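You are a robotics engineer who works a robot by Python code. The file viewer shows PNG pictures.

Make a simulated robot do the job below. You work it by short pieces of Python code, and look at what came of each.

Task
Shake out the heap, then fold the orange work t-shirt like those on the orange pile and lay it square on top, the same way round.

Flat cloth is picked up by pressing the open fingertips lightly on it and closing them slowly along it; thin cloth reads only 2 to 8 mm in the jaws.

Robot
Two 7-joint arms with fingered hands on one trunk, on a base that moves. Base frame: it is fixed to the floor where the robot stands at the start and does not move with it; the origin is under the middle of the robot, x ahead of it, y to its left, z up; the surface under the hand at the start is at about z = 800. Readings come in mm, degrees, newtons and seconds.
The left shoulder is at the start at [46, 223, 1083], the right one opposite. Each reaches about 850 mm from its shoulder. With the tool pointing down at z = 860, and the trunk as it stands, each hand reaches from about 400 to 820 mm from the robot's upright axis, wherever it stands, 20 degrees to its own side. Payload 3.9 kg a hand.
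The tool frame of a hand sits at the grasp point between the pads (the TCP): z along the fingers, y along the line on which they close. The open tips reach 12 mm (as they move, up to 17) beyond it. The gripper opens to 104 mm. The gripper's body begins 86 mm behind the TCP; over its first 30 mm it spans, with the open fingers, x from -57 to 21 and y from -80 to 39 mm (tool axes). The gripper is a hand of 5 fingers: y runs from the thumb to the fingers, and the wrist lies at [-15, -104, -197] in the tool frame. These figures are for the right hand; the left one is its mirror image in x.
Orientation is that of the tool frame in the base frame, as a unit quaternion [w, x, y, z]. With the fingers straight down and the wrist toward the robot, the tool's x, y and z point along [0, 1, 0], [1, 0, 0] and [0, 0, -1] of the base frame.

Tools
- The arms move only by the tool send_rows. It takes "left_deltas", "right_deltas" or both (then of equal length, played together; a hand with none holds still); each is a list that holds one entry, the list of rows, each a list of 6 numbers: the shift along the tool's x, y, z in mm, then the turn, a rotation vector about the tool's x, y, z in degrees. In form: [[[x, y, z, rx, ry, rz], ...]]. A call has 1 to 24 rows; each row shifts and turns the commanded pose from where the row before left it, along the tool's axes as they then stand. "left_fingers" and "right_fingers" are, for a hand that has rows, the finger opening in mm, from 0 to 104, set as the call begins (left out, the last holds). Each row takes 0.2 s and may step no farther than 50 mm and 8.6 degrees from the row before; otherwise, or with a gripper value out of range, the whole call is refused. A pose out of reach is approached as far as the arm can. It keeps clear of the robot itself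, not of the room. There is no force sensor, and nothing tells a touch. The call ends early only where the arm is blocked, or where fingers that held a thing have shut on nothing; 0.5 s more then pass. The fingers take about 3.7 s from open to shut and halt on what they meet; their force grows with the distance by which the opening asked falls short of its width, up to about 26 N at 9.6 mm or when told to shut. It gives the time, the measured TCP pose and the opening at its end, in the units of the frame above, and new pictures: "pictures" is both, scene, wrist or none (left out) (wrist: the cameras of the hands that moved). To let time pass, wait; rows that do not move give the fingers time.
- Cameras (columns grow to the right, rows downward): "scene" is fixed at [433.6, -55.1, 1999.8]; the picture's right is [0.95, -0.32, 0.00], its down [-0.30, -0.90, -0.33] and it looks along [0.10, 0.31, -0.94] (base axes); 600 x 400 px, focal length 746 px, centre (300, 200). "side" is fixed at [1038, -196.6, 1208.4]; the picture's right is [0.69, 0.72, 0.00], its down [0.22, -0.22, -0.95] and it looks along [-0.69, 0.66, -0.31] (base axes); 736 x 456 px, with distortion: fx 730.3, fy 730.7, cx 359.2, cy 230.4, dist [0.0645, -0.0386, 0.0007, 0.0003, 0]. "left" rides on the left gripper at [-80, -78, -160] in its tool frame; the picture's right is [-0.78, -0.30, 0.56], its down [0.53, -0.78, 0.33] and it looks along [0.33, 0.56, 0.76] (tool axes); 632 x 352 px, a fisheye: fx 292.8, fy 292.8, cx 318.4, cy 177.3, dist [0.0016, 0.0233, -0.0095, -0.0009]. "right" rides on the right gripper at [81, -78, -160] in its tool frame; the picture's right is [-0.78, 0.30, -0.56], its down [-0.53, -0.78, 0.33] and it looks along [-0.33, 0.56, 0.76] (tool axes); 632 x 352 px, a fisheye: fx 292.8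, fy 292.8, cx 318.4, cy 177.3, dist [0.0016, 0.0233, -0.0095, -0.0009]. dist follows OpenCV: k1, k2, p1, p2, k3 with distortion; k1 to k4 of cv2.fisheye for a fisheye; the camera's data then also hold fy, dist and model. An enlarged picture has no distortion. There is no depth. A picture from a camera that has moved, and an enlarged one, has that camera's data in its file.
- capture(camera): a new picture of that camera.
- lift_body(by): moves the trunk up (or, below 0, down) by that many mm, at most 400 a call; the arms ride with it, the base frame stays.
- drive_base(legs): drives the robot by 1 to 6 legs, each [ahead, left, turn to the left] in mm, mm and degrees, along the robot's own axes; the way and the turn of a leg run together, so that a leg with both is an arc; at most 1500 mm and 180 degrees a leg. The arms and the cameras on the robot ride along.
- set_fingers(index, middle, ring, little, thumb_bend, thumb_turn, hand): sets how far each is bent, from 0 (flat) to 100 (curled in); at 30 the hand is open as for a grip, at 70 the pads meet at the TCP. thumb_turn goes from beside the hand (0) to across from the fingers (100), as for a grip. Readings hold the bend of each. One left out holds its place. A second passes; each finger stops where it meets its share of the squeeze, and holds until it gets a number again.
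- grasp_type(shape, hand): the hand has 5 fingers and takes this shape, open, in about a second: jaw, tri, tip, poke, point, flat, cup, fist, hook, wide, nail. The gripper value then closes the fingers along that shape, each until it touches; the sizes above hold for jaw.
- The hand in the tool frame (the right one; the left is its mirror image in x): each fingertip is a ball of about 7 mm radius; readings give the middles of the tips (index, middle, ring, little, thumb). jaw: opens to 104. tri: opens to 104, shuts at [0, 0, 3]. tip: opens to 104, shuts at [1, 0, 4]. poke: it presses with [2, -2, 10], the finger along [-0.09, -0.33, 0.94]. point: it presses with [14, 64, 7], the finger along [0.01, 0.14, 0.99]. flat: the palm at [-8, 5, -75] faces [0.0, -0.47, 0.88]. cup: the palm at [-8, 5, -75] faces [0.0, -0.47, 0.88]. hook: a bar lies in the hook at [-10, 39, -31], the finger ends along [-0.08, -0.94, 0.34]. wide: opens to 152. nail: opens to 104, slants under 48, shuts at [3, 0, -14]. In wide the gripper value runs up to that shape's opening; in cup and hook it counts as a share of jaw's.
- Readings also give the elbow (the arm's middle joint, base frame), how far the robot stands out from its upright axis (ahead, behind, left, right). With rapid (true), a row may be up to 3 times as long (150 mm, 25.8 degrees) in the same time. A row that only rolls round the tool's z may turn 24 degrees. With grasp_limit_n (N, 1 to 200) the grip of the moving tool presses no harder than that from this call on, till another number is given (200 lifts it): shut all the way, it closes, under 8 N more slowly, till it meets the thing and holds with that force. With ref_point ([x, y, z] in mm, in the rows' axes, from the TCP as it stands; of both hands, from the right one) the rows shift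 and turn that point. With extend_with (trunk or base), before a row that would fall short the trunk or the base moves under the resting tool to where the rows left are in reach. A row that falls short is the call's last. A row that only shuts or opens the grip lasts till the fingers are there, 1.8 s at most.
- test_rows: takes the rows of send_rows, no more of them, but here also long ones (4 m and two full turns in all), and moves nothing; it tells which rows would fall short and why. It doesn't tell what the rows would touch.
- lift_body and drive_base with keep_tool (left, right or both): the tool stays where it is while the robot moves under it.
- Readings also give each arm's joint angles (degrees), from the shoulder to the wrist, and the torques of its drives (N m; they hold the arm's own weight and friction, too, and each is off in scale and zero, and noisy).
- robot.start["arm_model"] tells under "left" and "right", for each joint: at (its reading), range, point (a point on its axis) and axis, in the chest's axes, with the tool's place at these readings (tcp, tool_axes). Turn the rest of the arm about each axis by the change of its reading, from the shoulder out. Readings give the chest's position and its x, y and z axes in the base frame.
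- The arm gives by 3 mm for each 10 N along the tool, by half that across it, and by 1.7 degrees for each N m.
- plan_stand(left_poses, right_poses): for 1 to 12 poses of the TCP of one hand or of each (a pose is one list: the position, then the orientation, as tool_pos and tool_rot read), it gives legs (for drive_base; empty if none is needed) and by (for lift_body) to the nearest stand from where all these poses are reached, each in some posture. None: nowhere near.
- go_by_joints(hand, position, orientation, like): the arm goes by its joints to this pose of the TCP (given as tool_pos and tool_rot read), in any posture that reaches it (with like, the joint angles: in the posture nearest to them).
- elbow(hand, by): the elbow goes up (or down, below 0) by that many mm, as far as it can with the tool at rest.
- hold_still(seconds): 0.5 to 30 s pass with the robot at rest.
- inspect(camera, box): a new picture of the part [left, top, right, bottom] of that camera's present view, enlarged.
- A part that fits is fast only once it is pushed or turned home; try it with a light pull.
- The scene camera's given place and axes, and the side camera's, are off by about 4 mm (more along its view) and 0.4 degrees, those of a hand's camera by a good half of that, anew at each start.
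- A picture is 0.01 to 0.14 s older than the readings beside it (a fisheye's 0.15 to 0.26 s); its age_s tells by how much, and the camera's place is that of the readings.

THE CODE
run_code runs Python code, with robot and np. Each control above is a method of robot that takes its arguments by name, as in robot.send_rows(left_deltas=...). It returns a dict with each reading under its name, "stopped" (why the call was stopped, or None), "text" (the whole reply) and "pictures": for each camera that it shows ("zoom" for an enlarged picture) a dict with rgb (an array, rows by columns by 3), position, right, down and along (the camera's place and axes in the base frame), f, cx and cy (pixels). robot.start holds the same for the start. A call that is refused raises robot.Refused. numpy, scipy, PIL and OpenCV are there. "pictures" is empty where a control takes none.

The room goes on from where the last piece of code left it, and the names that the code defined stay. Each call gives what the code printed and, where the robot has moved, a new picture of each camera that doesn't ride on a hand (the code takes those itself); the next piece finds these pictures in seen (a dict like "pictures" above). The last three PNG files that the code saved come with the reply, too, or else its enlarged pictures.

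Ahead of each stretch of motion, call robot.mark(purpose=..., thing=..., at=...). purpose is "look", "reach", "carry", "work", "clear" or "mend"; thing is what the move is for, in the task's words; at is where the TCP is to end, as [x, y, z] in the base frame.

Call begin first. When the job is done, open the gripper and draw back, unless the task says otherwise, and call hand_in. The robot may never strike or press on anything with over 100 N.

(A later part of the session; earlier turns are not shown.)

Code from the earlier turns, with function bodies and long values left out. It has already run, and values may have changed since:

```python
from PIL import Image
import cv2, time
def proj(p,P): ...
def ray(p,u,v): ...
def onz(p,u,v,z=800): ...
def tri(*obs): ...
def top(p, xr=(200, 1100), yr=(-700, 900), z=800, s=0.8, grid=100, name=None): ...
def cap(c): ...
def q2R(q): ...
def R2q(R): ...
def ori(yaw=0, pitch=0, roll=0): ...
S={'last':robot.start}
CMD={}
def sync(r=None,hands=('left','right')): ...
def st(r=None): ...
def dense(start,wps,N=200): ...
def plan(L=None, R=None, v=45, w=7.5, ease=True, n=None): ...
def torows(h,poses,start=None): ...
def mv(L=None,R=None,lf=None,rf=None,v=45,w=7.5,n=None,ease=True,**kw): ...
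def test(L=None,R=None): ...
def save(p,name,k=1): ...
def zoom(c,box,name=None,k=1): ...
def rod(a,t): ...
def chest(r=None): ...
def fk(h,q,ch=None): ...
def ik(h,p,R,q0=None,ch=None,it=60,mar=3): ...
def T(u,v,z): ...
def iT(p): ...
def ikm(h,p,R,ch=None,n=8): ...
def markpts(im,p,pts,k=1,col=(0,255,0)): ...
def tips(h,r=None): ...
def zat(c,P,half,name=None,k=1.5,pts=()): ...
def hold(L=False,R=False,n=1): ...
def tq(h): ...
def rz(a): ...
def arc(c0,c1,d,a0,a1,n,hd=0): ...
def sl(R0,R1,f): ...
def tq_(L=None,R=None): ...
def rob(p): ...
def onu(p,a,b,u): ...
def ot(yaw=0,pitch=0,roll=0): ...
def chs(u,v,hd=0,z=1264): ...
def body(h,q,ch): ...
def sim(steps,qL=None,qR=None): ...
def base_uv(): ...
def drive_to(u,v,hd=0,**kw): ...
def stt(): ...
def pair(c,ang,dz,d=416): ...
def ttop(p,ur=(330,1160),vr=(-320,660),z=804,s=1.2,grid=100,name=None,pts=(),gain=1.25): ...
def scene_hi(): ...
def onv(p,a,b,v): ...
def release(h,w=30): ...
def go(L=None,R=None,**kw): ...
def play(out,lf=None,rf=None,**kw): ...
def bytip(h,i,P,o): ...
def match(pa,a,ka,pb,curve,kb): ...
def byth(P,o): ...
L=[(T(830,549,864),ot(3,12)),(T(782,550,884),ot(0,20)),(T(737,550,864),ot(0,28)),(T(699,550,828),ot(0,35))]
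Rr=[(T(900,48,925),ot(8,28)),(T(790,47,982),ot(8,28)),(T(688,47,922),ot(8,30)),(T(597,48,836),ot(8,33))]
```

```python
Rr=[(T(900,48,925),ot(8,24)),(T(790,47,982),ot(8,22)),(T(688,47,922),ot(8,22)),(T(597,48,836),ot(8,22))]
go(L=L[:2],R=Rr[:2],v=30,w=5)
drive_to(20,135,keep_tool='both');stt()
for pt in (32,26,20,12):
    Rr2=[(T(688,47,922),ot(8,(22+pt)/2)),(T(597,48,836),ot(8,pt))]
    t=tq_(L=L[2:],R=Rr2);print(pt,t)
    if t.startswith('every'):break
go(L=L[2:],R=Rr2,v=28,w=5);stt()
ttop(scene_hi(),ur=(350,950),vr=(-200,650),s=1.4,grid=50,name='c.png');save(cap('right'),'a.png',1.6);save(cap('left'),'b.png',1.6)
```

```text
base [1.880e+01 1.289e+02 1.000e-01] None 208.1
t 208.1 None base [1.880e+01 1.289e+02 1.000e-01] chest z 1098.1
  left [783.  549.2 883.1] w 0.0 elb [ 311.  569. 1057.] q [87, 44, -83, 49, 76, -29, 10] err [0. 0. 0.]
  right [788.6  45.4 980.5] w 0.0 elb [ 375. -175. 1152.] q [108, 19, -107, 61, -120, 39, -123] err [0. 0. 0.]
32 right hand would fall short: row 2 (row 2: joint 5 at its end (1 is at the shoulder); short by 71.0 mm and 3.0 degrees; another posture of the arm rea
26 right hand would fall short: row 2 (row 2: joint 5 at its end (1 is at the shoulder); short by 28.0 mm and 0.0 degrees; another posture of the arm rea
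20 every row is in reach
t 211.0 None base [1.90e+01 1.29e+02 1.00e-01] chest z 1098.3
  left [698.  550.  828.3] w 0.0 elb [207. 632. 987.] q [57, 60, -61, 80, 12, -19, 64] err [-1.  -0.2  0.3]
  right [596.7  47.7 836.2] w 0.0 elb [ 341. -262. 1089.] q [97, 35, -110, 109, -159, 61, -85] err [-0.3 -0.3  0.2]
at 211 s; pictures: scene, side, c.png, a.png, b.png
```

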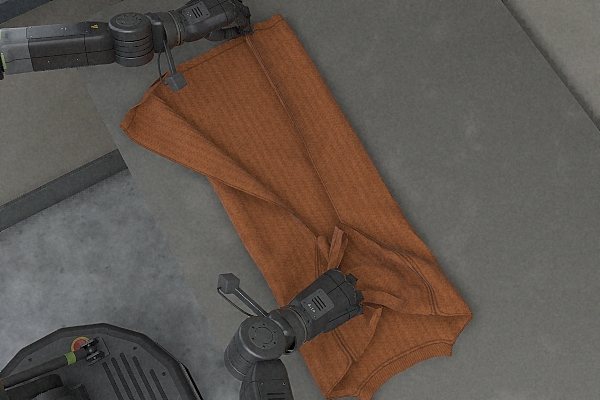

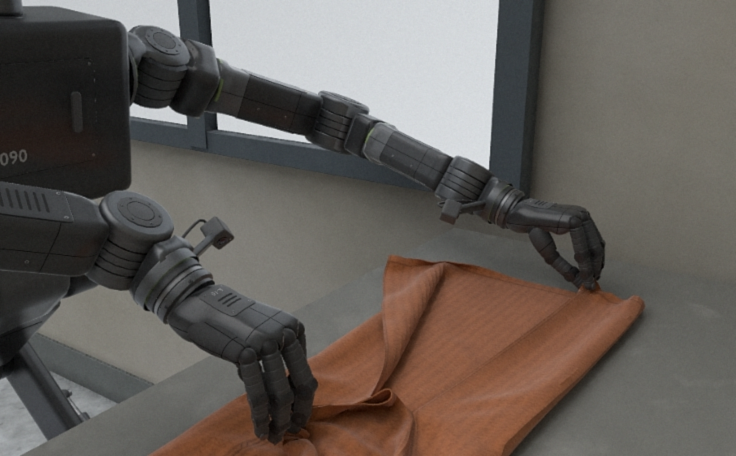

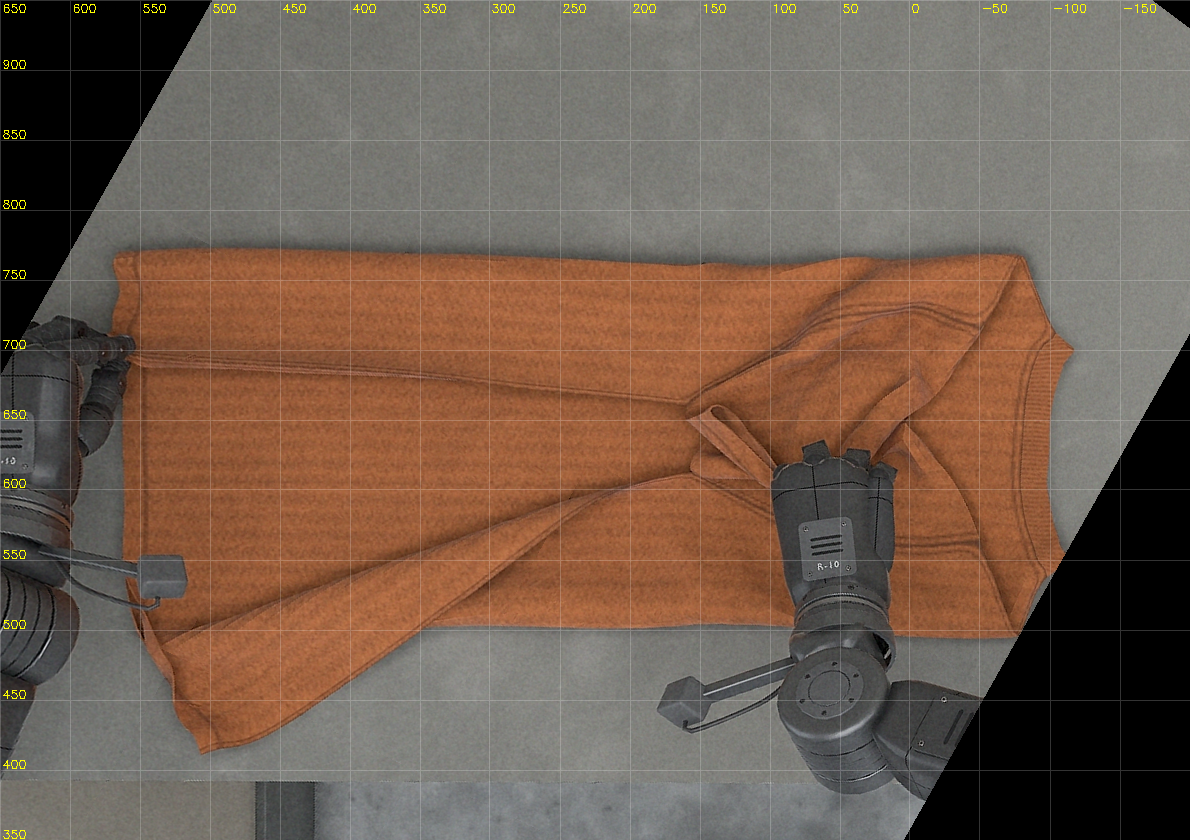

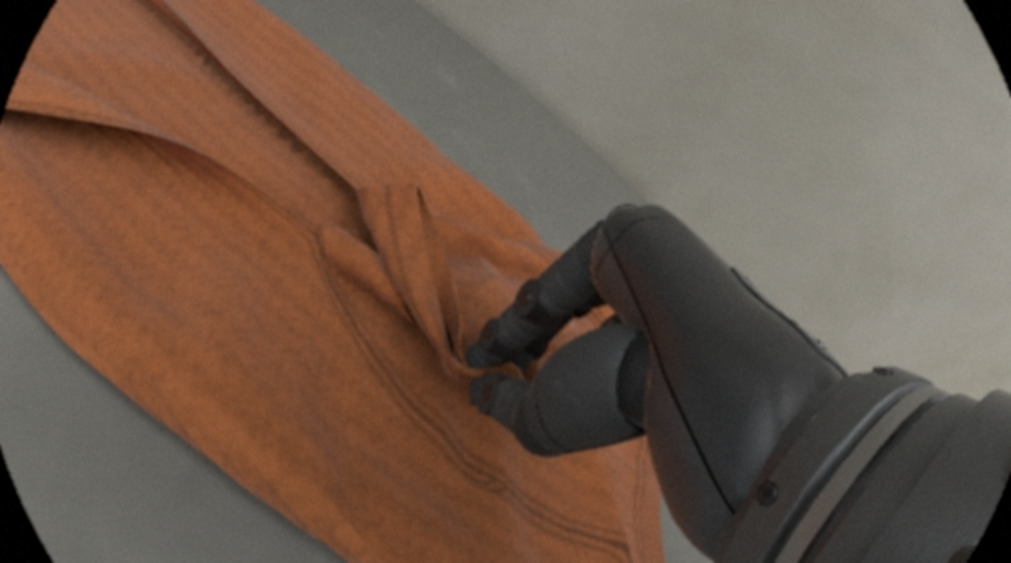

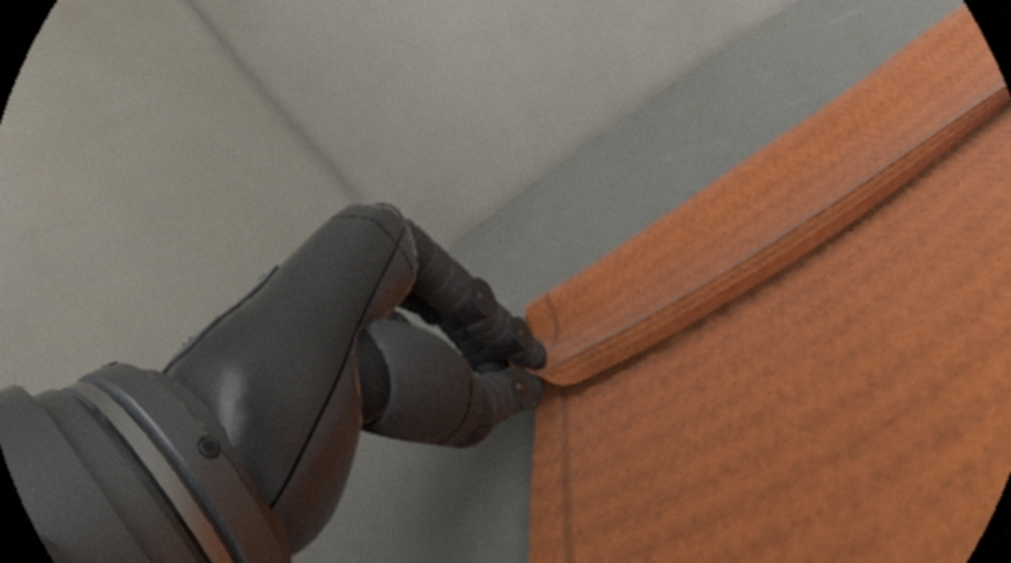

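```python
go(R=[(T(578,62,838),ot(8,18))],v=10)
robot.mark(purpose='clear',thing='t-shirt: far side',at=T(560,60,930).round().tolist())
release(['left','right'],28)
go(L=[(T(690,552,880),ot(0,28)),(T(430,490,885),ot(0,3))],R=[(T(570,62,895),ot(8,15)),(T(620,-190,940),ot(0,10))],v=[25,40]);stt()
ttop(scene_hi(),ur=(350,950),vr=(-200,650),s=1.4,grid=50,name='c.png');ZL=zat('left',T(430,495,805),85,'a.png');zoom('side',[130,230,660,456],'b.png',1.7)
```

```text
t 216.5 None base [1.90e+01 1.29e+02 1.00e-01] chest z 1101.0
  left [429.8 489.8 885.5] w 28.4 elb [  73.  686. 1099.] q [74, 92, -72, 132, 57, -58, 51] err [-0.2 -0.2  0.5]
  right [ 619.8 -190.2  940.5] w 28.8 elb [ 227. -368. 1143.] q [114, 62, -110, 100, -117, 49, -129] err [-0.2 -0.2  0.5]
at 216 s; pictures: scene, side, c.png, a.png, b.png
```

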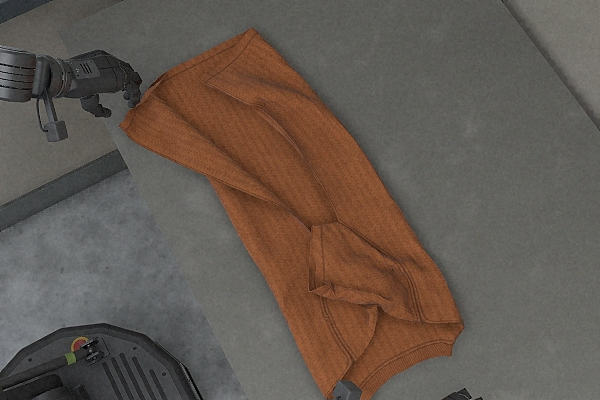

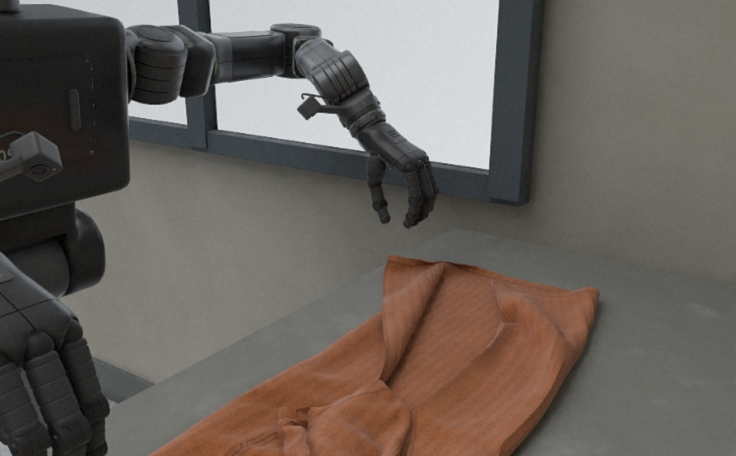

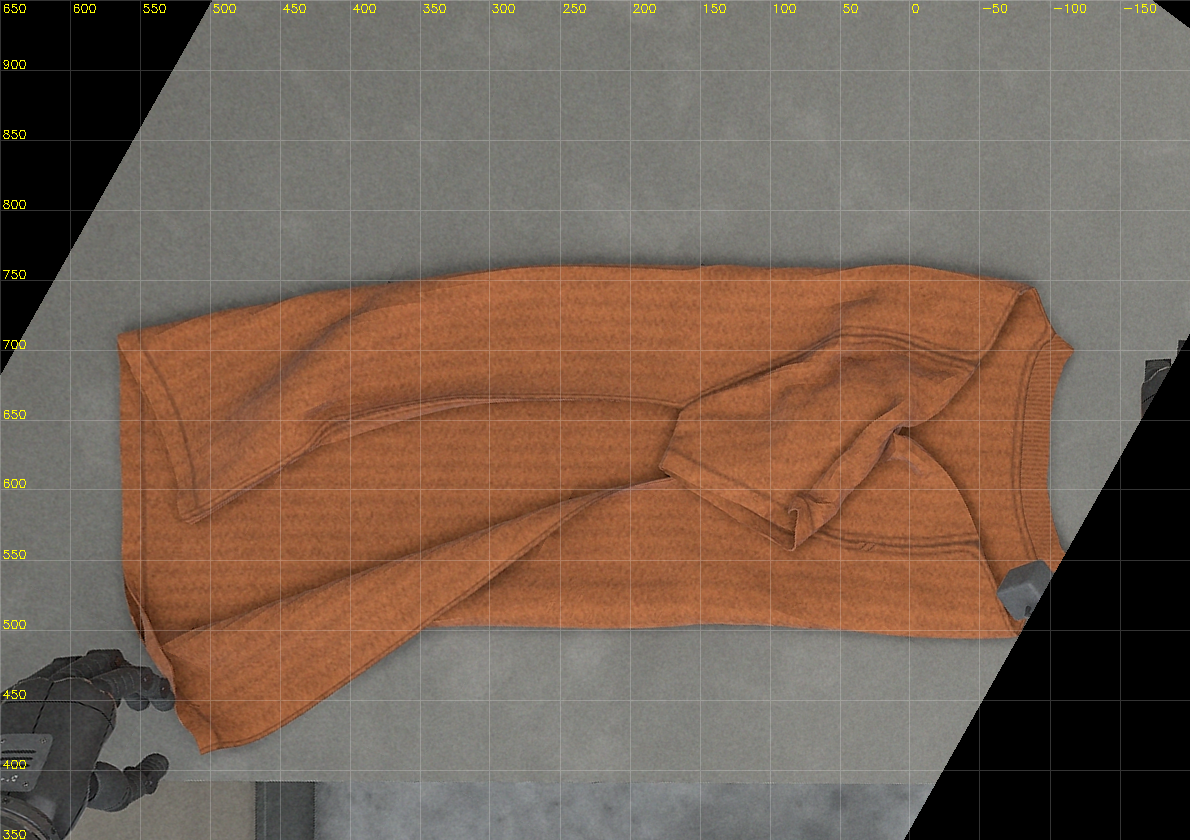

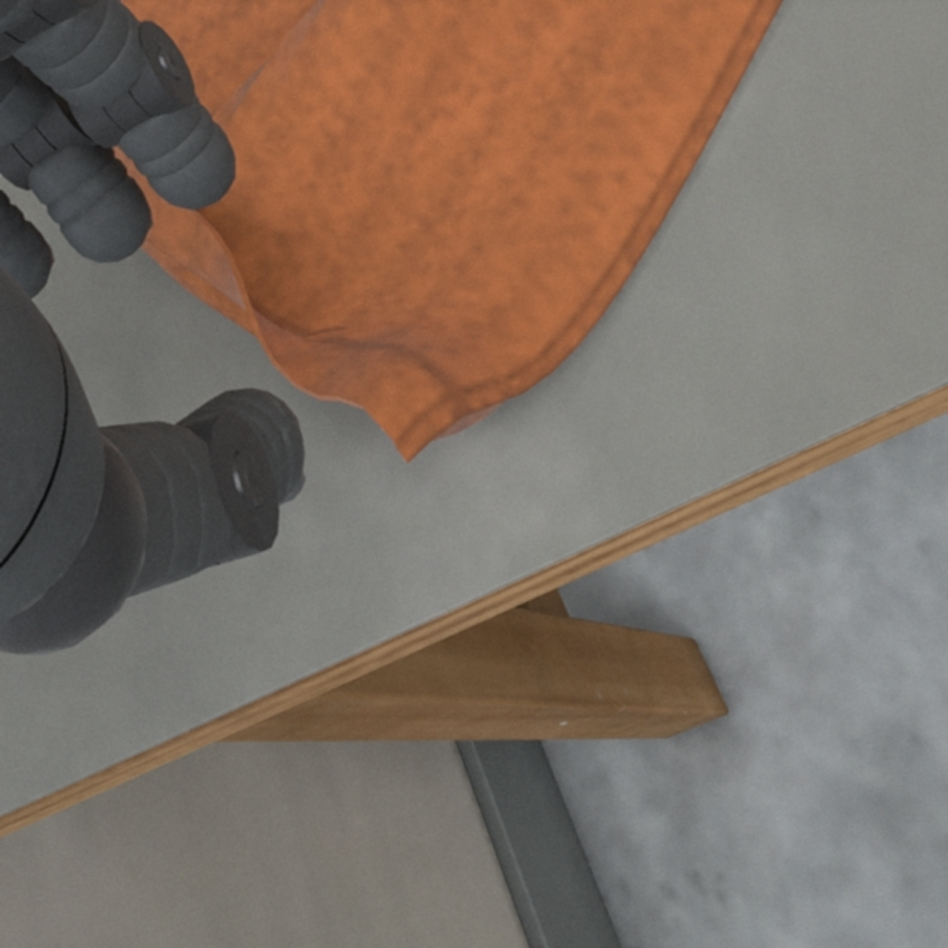

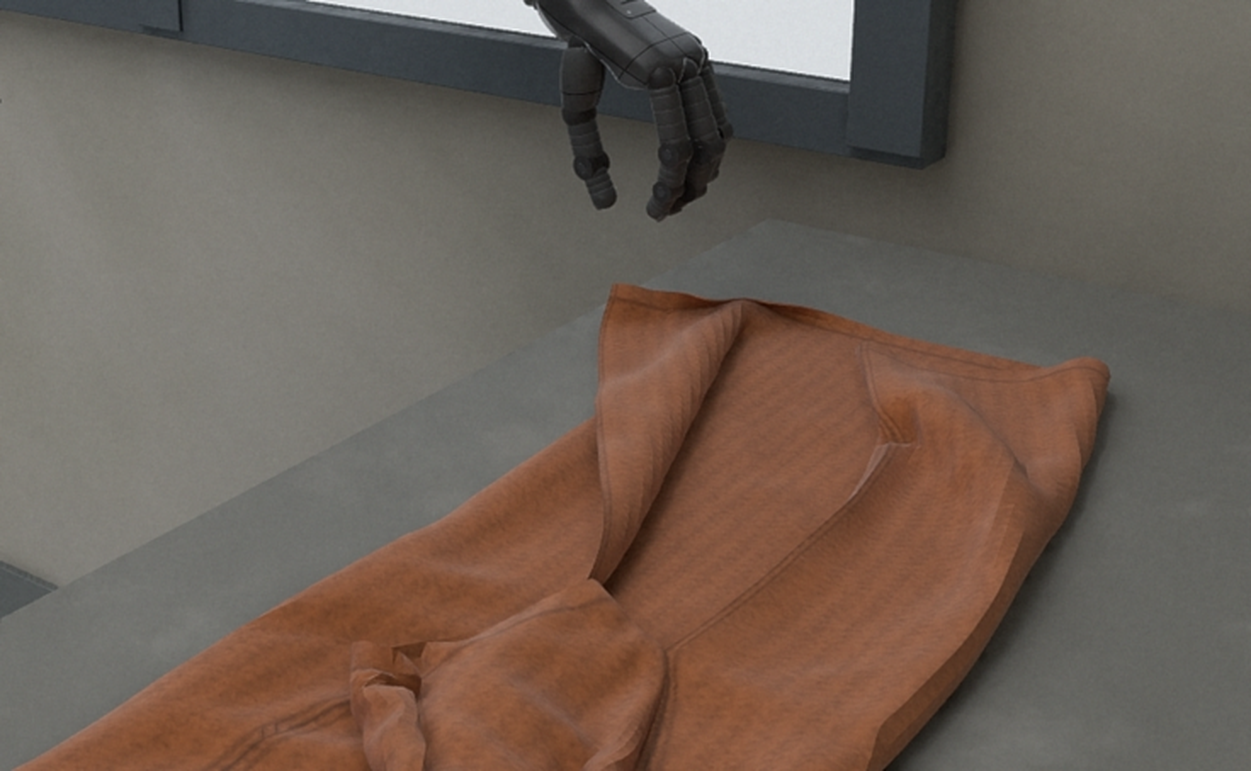

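```python
stt()
```

```text
t 216.5 None base [1.90e+01 1.29e+02 1.00e-01] chest z 1101.0
  left [429.8 489.8 885.5] w 28.4 elb [  73.  686. 1099.] q [74, 92, -72, 132, 57, -58, 51] err [-0.2 -0.2  0.5]
  right [ 619.8 -190.2  940.5] w 28.8 elb [ 227. -368. 1143.] q [114, 62, -110, 100, -117, 49, -129] err [-0.2 -0.2  0.5]
at 216 s; pictures: none, as the robot has not moved
```

```python
SH=scene_hi()
ttop(SH,ur=(340,900),vr=(-200,660),z=808,s=1.3,name='a.png')
pl=cap('left');Image.fromarray(cv2.resize(pl['rgb'],None,fx=2,fy=2,interpolation=cv2.INTER_CUBIC)).save('b.png')
ps=cap('side');Image.fromarray(cv2.resize(ps['rgb'],None,fx=1.6,fy=1.6,interpolation=cv2.INTER_CUBIC)).save('c.png')
```

```text
at 216 s; pictures: a.png, b.png, c.png
```

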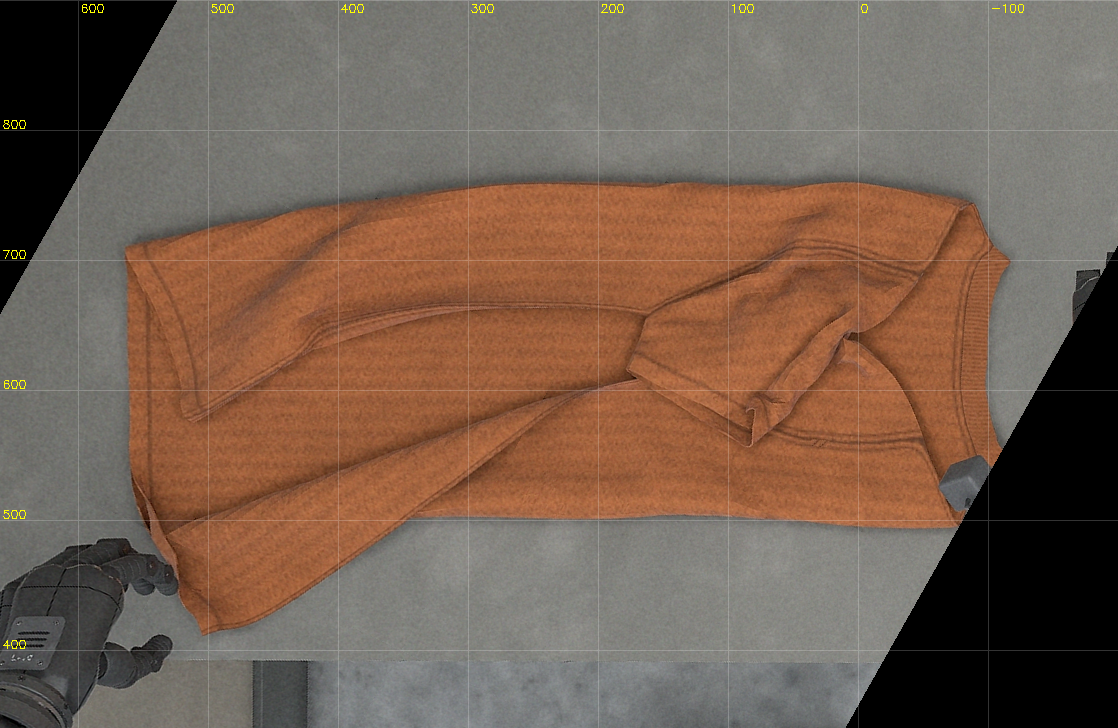

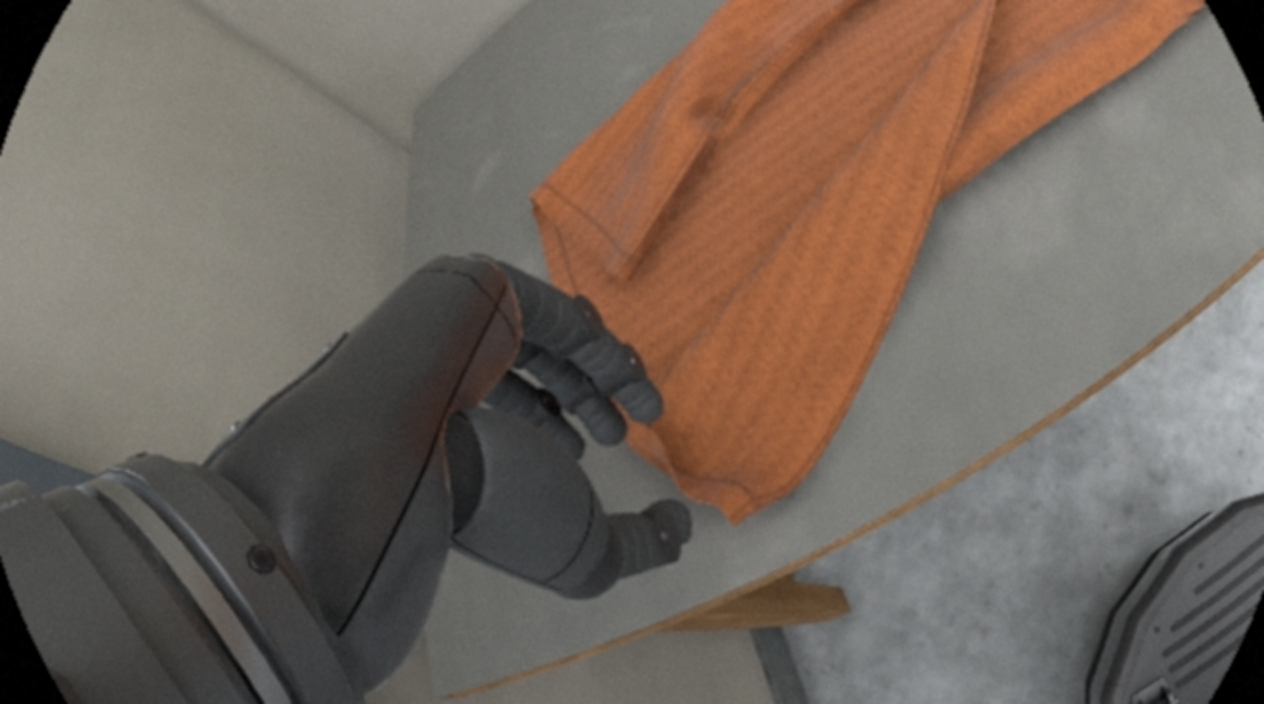

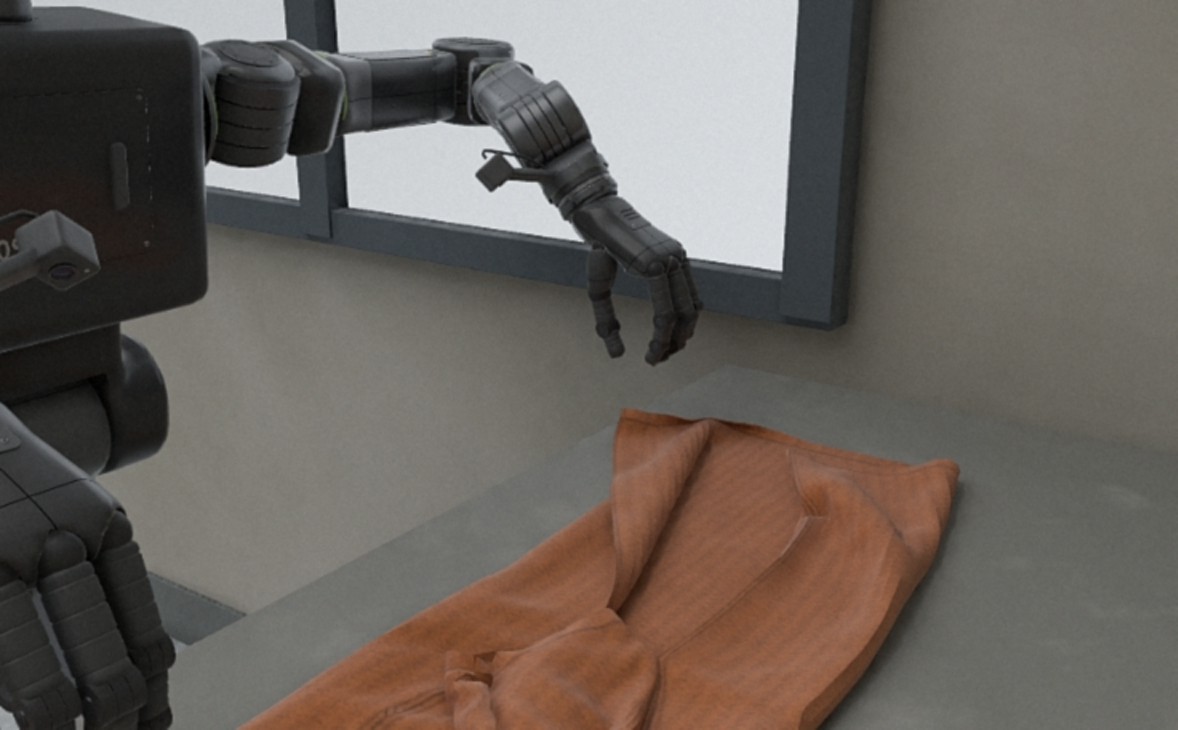

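```python
print('A left cam',iT(onz(pl,737/2,524/2,804)), 'A side',iT(onz(ps,622/1.6,408/1.6,804)))
print('A tri',iT(tri((pl,737/2,524/2),(ps,622/1.6,408/1.6))[0]))
print('B tri',iT(tri((pl,622/2,280/2),(ps,790/1.6,447/1.6))[0]), iT(onz(pl,622/2,280/2,812)))
print('F tri',iT(tri((pl,532/2,196/2),(ps,957/1.6,463/1.6))[0]), iT(onz(pl,532/2,196/2,812)))
ttop(pl,ur=(380,800),vr=(250,620),z=806,s=2.2,grid=50,name='a.png')
ttop(SH,ur=(380,800),vr=(250,620),z=806,s=2.2,grid=50,name='b.png')
print(tq_(L=[(T(430,494,812),ot(0,3)),(T(445,505,850),ot(0,3)),(T(505,530,880),ot(0,5)),(T(560,545,860),ot(0,8)),(T(590,546,824),ot(0,10))]))
```

```text
A left cam [424.4 500.9 804. ] A side [381.5 544.6 804. ]
A tri [416.1 491.4 827.3]
B tri [580.7 508.3 818.5] [585.2 509.6 812. ]
F tri [713.6 553.4 820.3] [725.  557.4 812. ]
every row is in reach
at 216 s; pictures: scene, side, a.png, b.png
```

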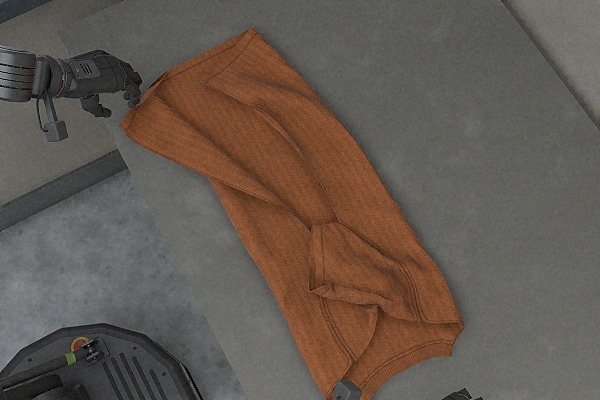

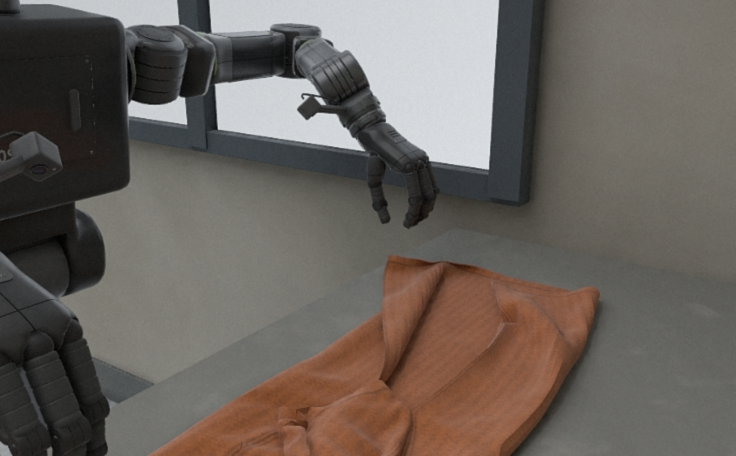

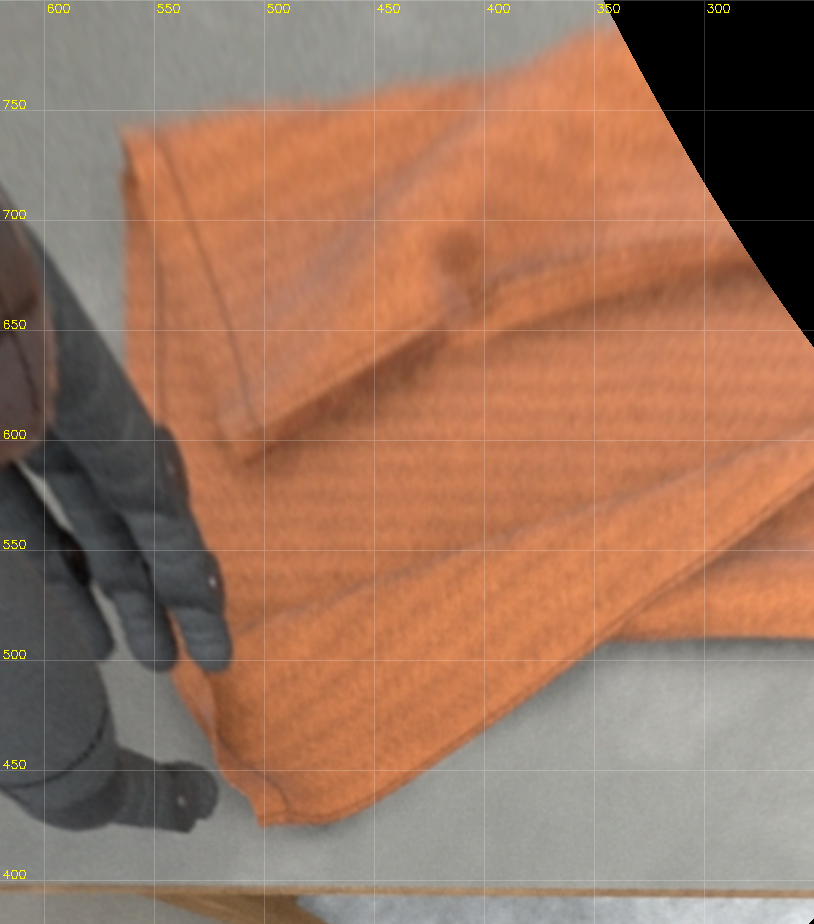

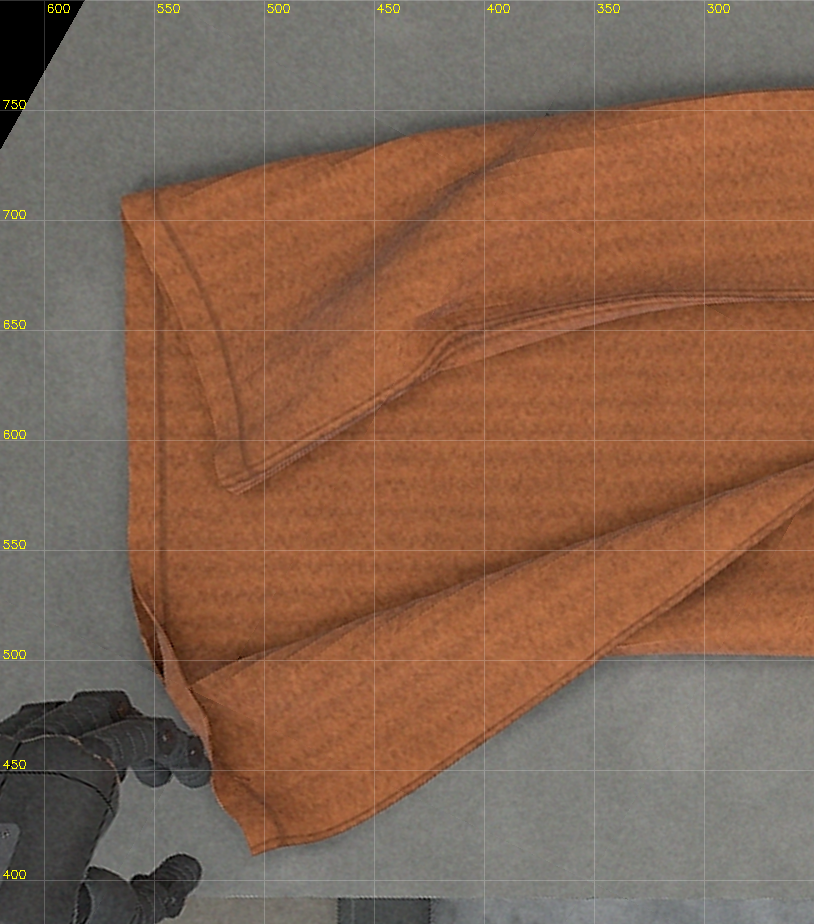

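```python
stt()
Z1=zat('side',T(450,490,815),60,'a.png',k=1.5)
Z2=zat('left',T(440,490,815),60,'b.png',k=1.5)
Z3=zat('scene',T(450,490,815),50,'c.png',k=1.5)
```

```text
t 216.5 None base [1.90e+01 1.29e+02 1.00e-01] chest z 1101.0
  left [429.8 489.8 885.5] w 28.4 elb [  73.  686. 1099.] q [74, 92, -72, 132, 57, -58, 51] err [-0.2 -0.2  0.5]
  right [ 619.8 -190.2  940.5] w 28.8 elb [ 227. -368. 1143.] q [114, 62, -110, 100, -117, 49, -129] err [-0.2 -0.2  0.5]
at 216 s; pictures: a.png, b.png, c.png
```

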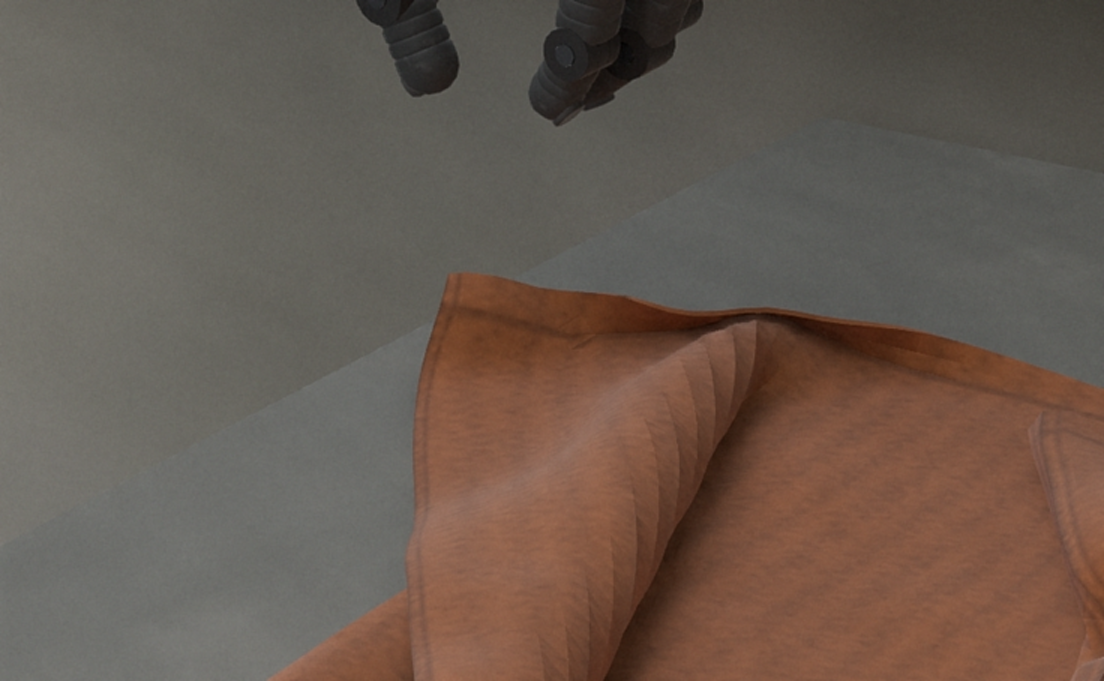

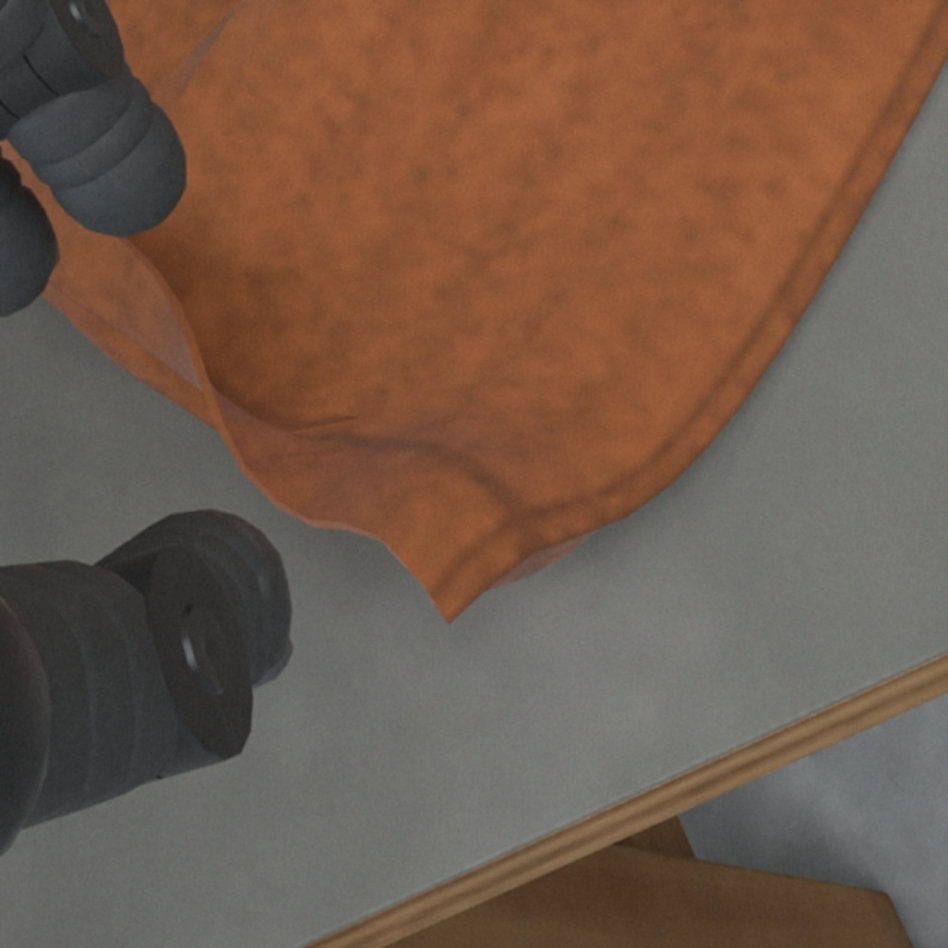

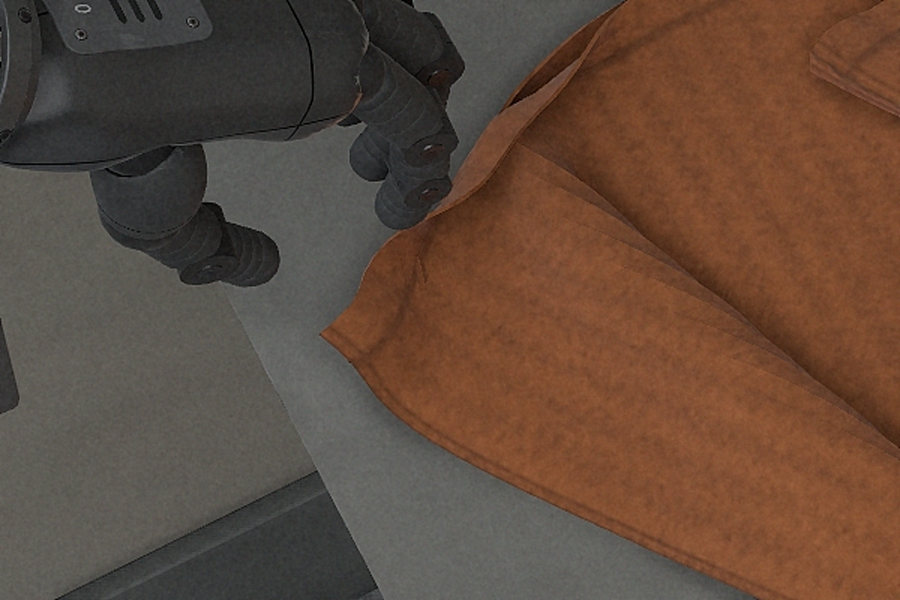

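```python
robot.mark(purpose='reach',thing='near hem corner of the orange t-shirt',at=T(426,488,812).tolist())
r=go(L=[(T(425,488,850),ot(0,3)),(T(426,488,812),ot(0,3))],v=90,lf=30)
print(tips('left'))
r=play(hold(L=True,n=1),lf=0);stt()
robot.mark(purpose='work',thing='near side of the orange t-shirt (fold onto the back)',at=T(590,546,824).tolist())
r=go(L=[(T(440,497,850),ot(0,3))],v=90);stt()
Z1=zat('side',T(470,490,830),80,'a.png',k=1.5)
Z2=zat('left',T(450,495,835),80,'b.png',k=1.5)
```

```text
Traceback (most recent call last):
  File "code91", line 2, in <module>
    r=go(L=[(T(425,488,850),ot(0,3)),(T(426,488,812),ot(0,3))],v=90,lf=30)
  File "code48", line 8, in go
    t0=S['last']['t'];c0=dict(CMD);r=mv(L=L,R=R,**kw)
                                     ~~^^^^^^^^^^^^^^
  File "code3", line 64, in mv
    return play(plan(L,R,v,w,ease,n),lf,rf,**kw)
  File "code48", line 20, in play
    r=robot.send_rows(**a,**kw);S['last']=r
Refused: row 1 steps farther than a row can; nothing moved
at 216 s; pictures: scene, side
```

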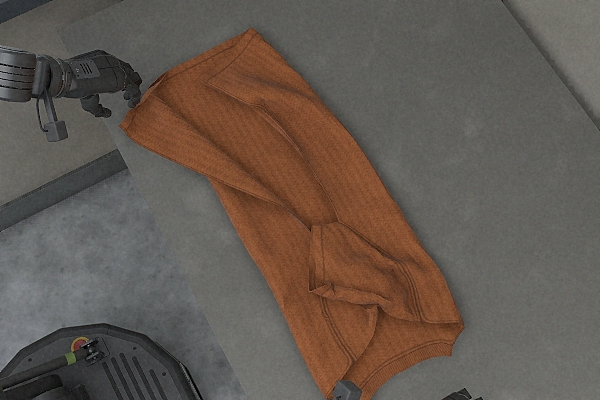

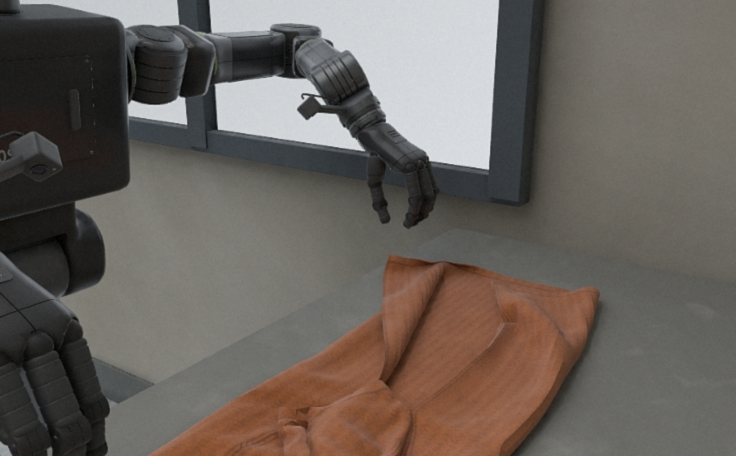

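```python
robot.mark(purpose='reach',thing='near hem corner of the orange t-shirt',at=T(426,488,812).tolist())
r=go(L=[(T(425,488,850),ot(0,3)),(T(426,488,812),ot(0,3))],v=20,lf=30)
print([iT(x) for x in tips('left')])
r=play(hold(L=True,n=1),lf=0);stt()
robot.mark(purpose='work',thing='near side of the orange t-shirt (fold onto the back)',at=T(590,546,824).tolist())
r=go(L=[(T(440,497,850),ot(0,3))],v=16);stt()
Z1=zat('side',T(470,490,830),80,'a.png',k=1.5)
Z2=zat('left',T(450,495,835),80,'b.png',k=1.5)
```

```text
[array([447.3, 482.1, 810.4]), array([447.9, 498.2, 810.7]), array([447.7, 515.4, 814.8]), array([449.3, 530.9, 827.1]), array([403.1, 486.7, 809. ])]
t 220.2 None base [1.90e+01 1.29e+02 1.00e-01] chest z 1101.1
  left [425.1 486.6 814.4] w 0.0 elb [  83.  685. 1089.] q [65, 90, -79, 131, 41, -49, 60] err [-0.7 -1.5  2.4]
  right [ 619.8 -190.4  940.7] w 28.8 elb [ 227. -368. 1143.] q [114, 62, -110, 100, -117, 49, -129] err [-0.2 -0.4  0.7]
t 221.3 None base [1.90e+01 1.29e+02 1.00e-01] chest z 1101.0
  left [439.  496.1 850.9] w 0.0 elb [  81.  685. 1093.] q [68, 90, -74, 129, 51, -52, 53] err [-0.8 -1.   0.9]
  right [ 620.1 -190.   940.8] w 28.8 elb [ 227. -368. 1143.] q [114, 62, -110, 100, -117, 49, -129] err [0.1 0.  0.8]
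at 222 s; pictures: scene, side, a.png, b.png
```

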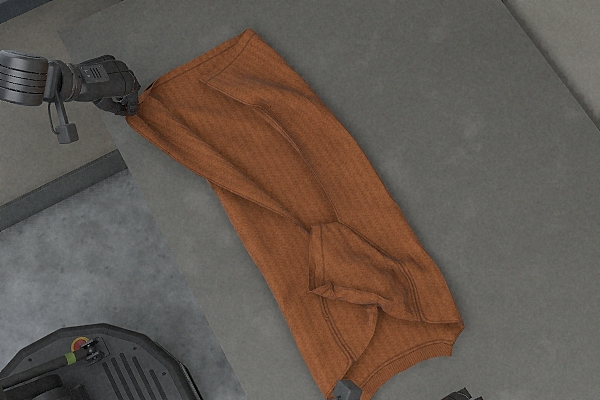

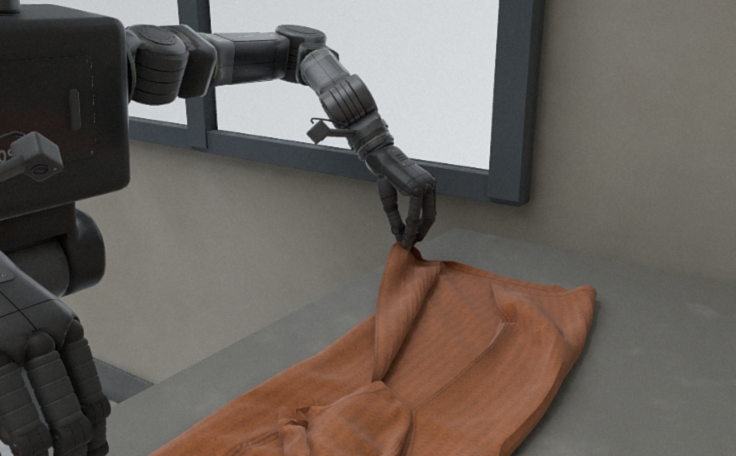

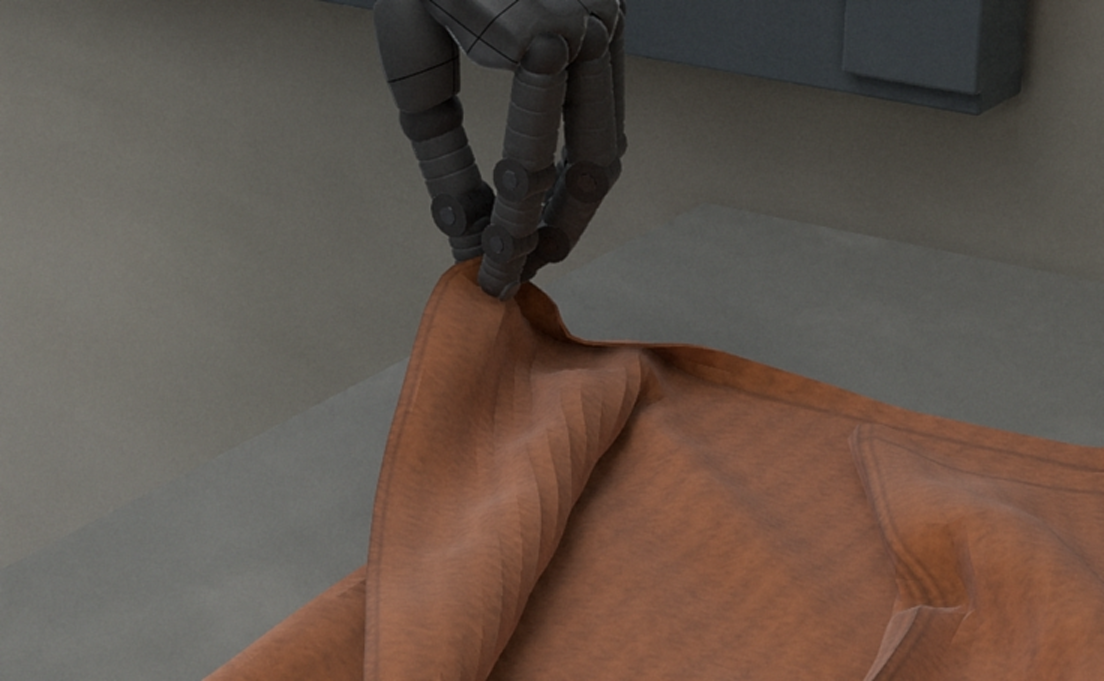

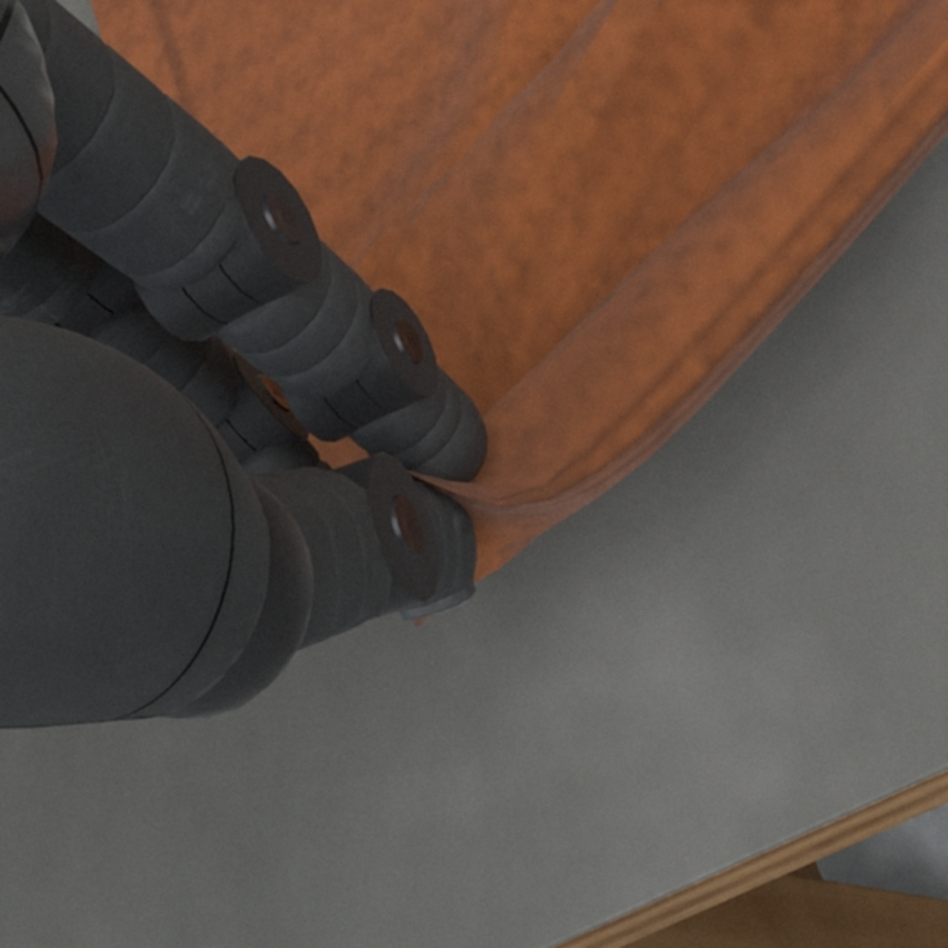

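```python
r=go(L=[(T(475,522,880),ot(0,4)),(T(520,540,884),ot(0,6)),(T(558,546,860),ot(0,8)),(T(574,548,832),ot(0,8))],v=22);stt()
SH=scene_hi();pl=cap('left')
ttop(SH,ur=(380,800),vr=(150,640),z=806,s=2,grid=50,name='a.png')
Z1=zat('side',T(560,490,830),100,'b.png',k=1.5)
Z2=zat('left',T(560,520,815),110,'c.png',k=1.5)
```

```text
t 224.5 None base [1.90e+01 1.29e+02 1.00e-01] chest z 1101.0
  left [573.5 547.9 832.3] w 0.0 elb [ 160.  668. 1052.] q [68, 74, -70, 99, 56, -44, 36] err [-0.5 -0.2  0.3]
  right [ 620.5 -189.8  940.5] w 28.8 elb [ 227. -368. 1143.] q [114, 62, -110, 100, -117, 49, -129] err [0.4 0.3 0.5]
at 225 s; pictures: scene, side, a.png, b.png, c.png
```

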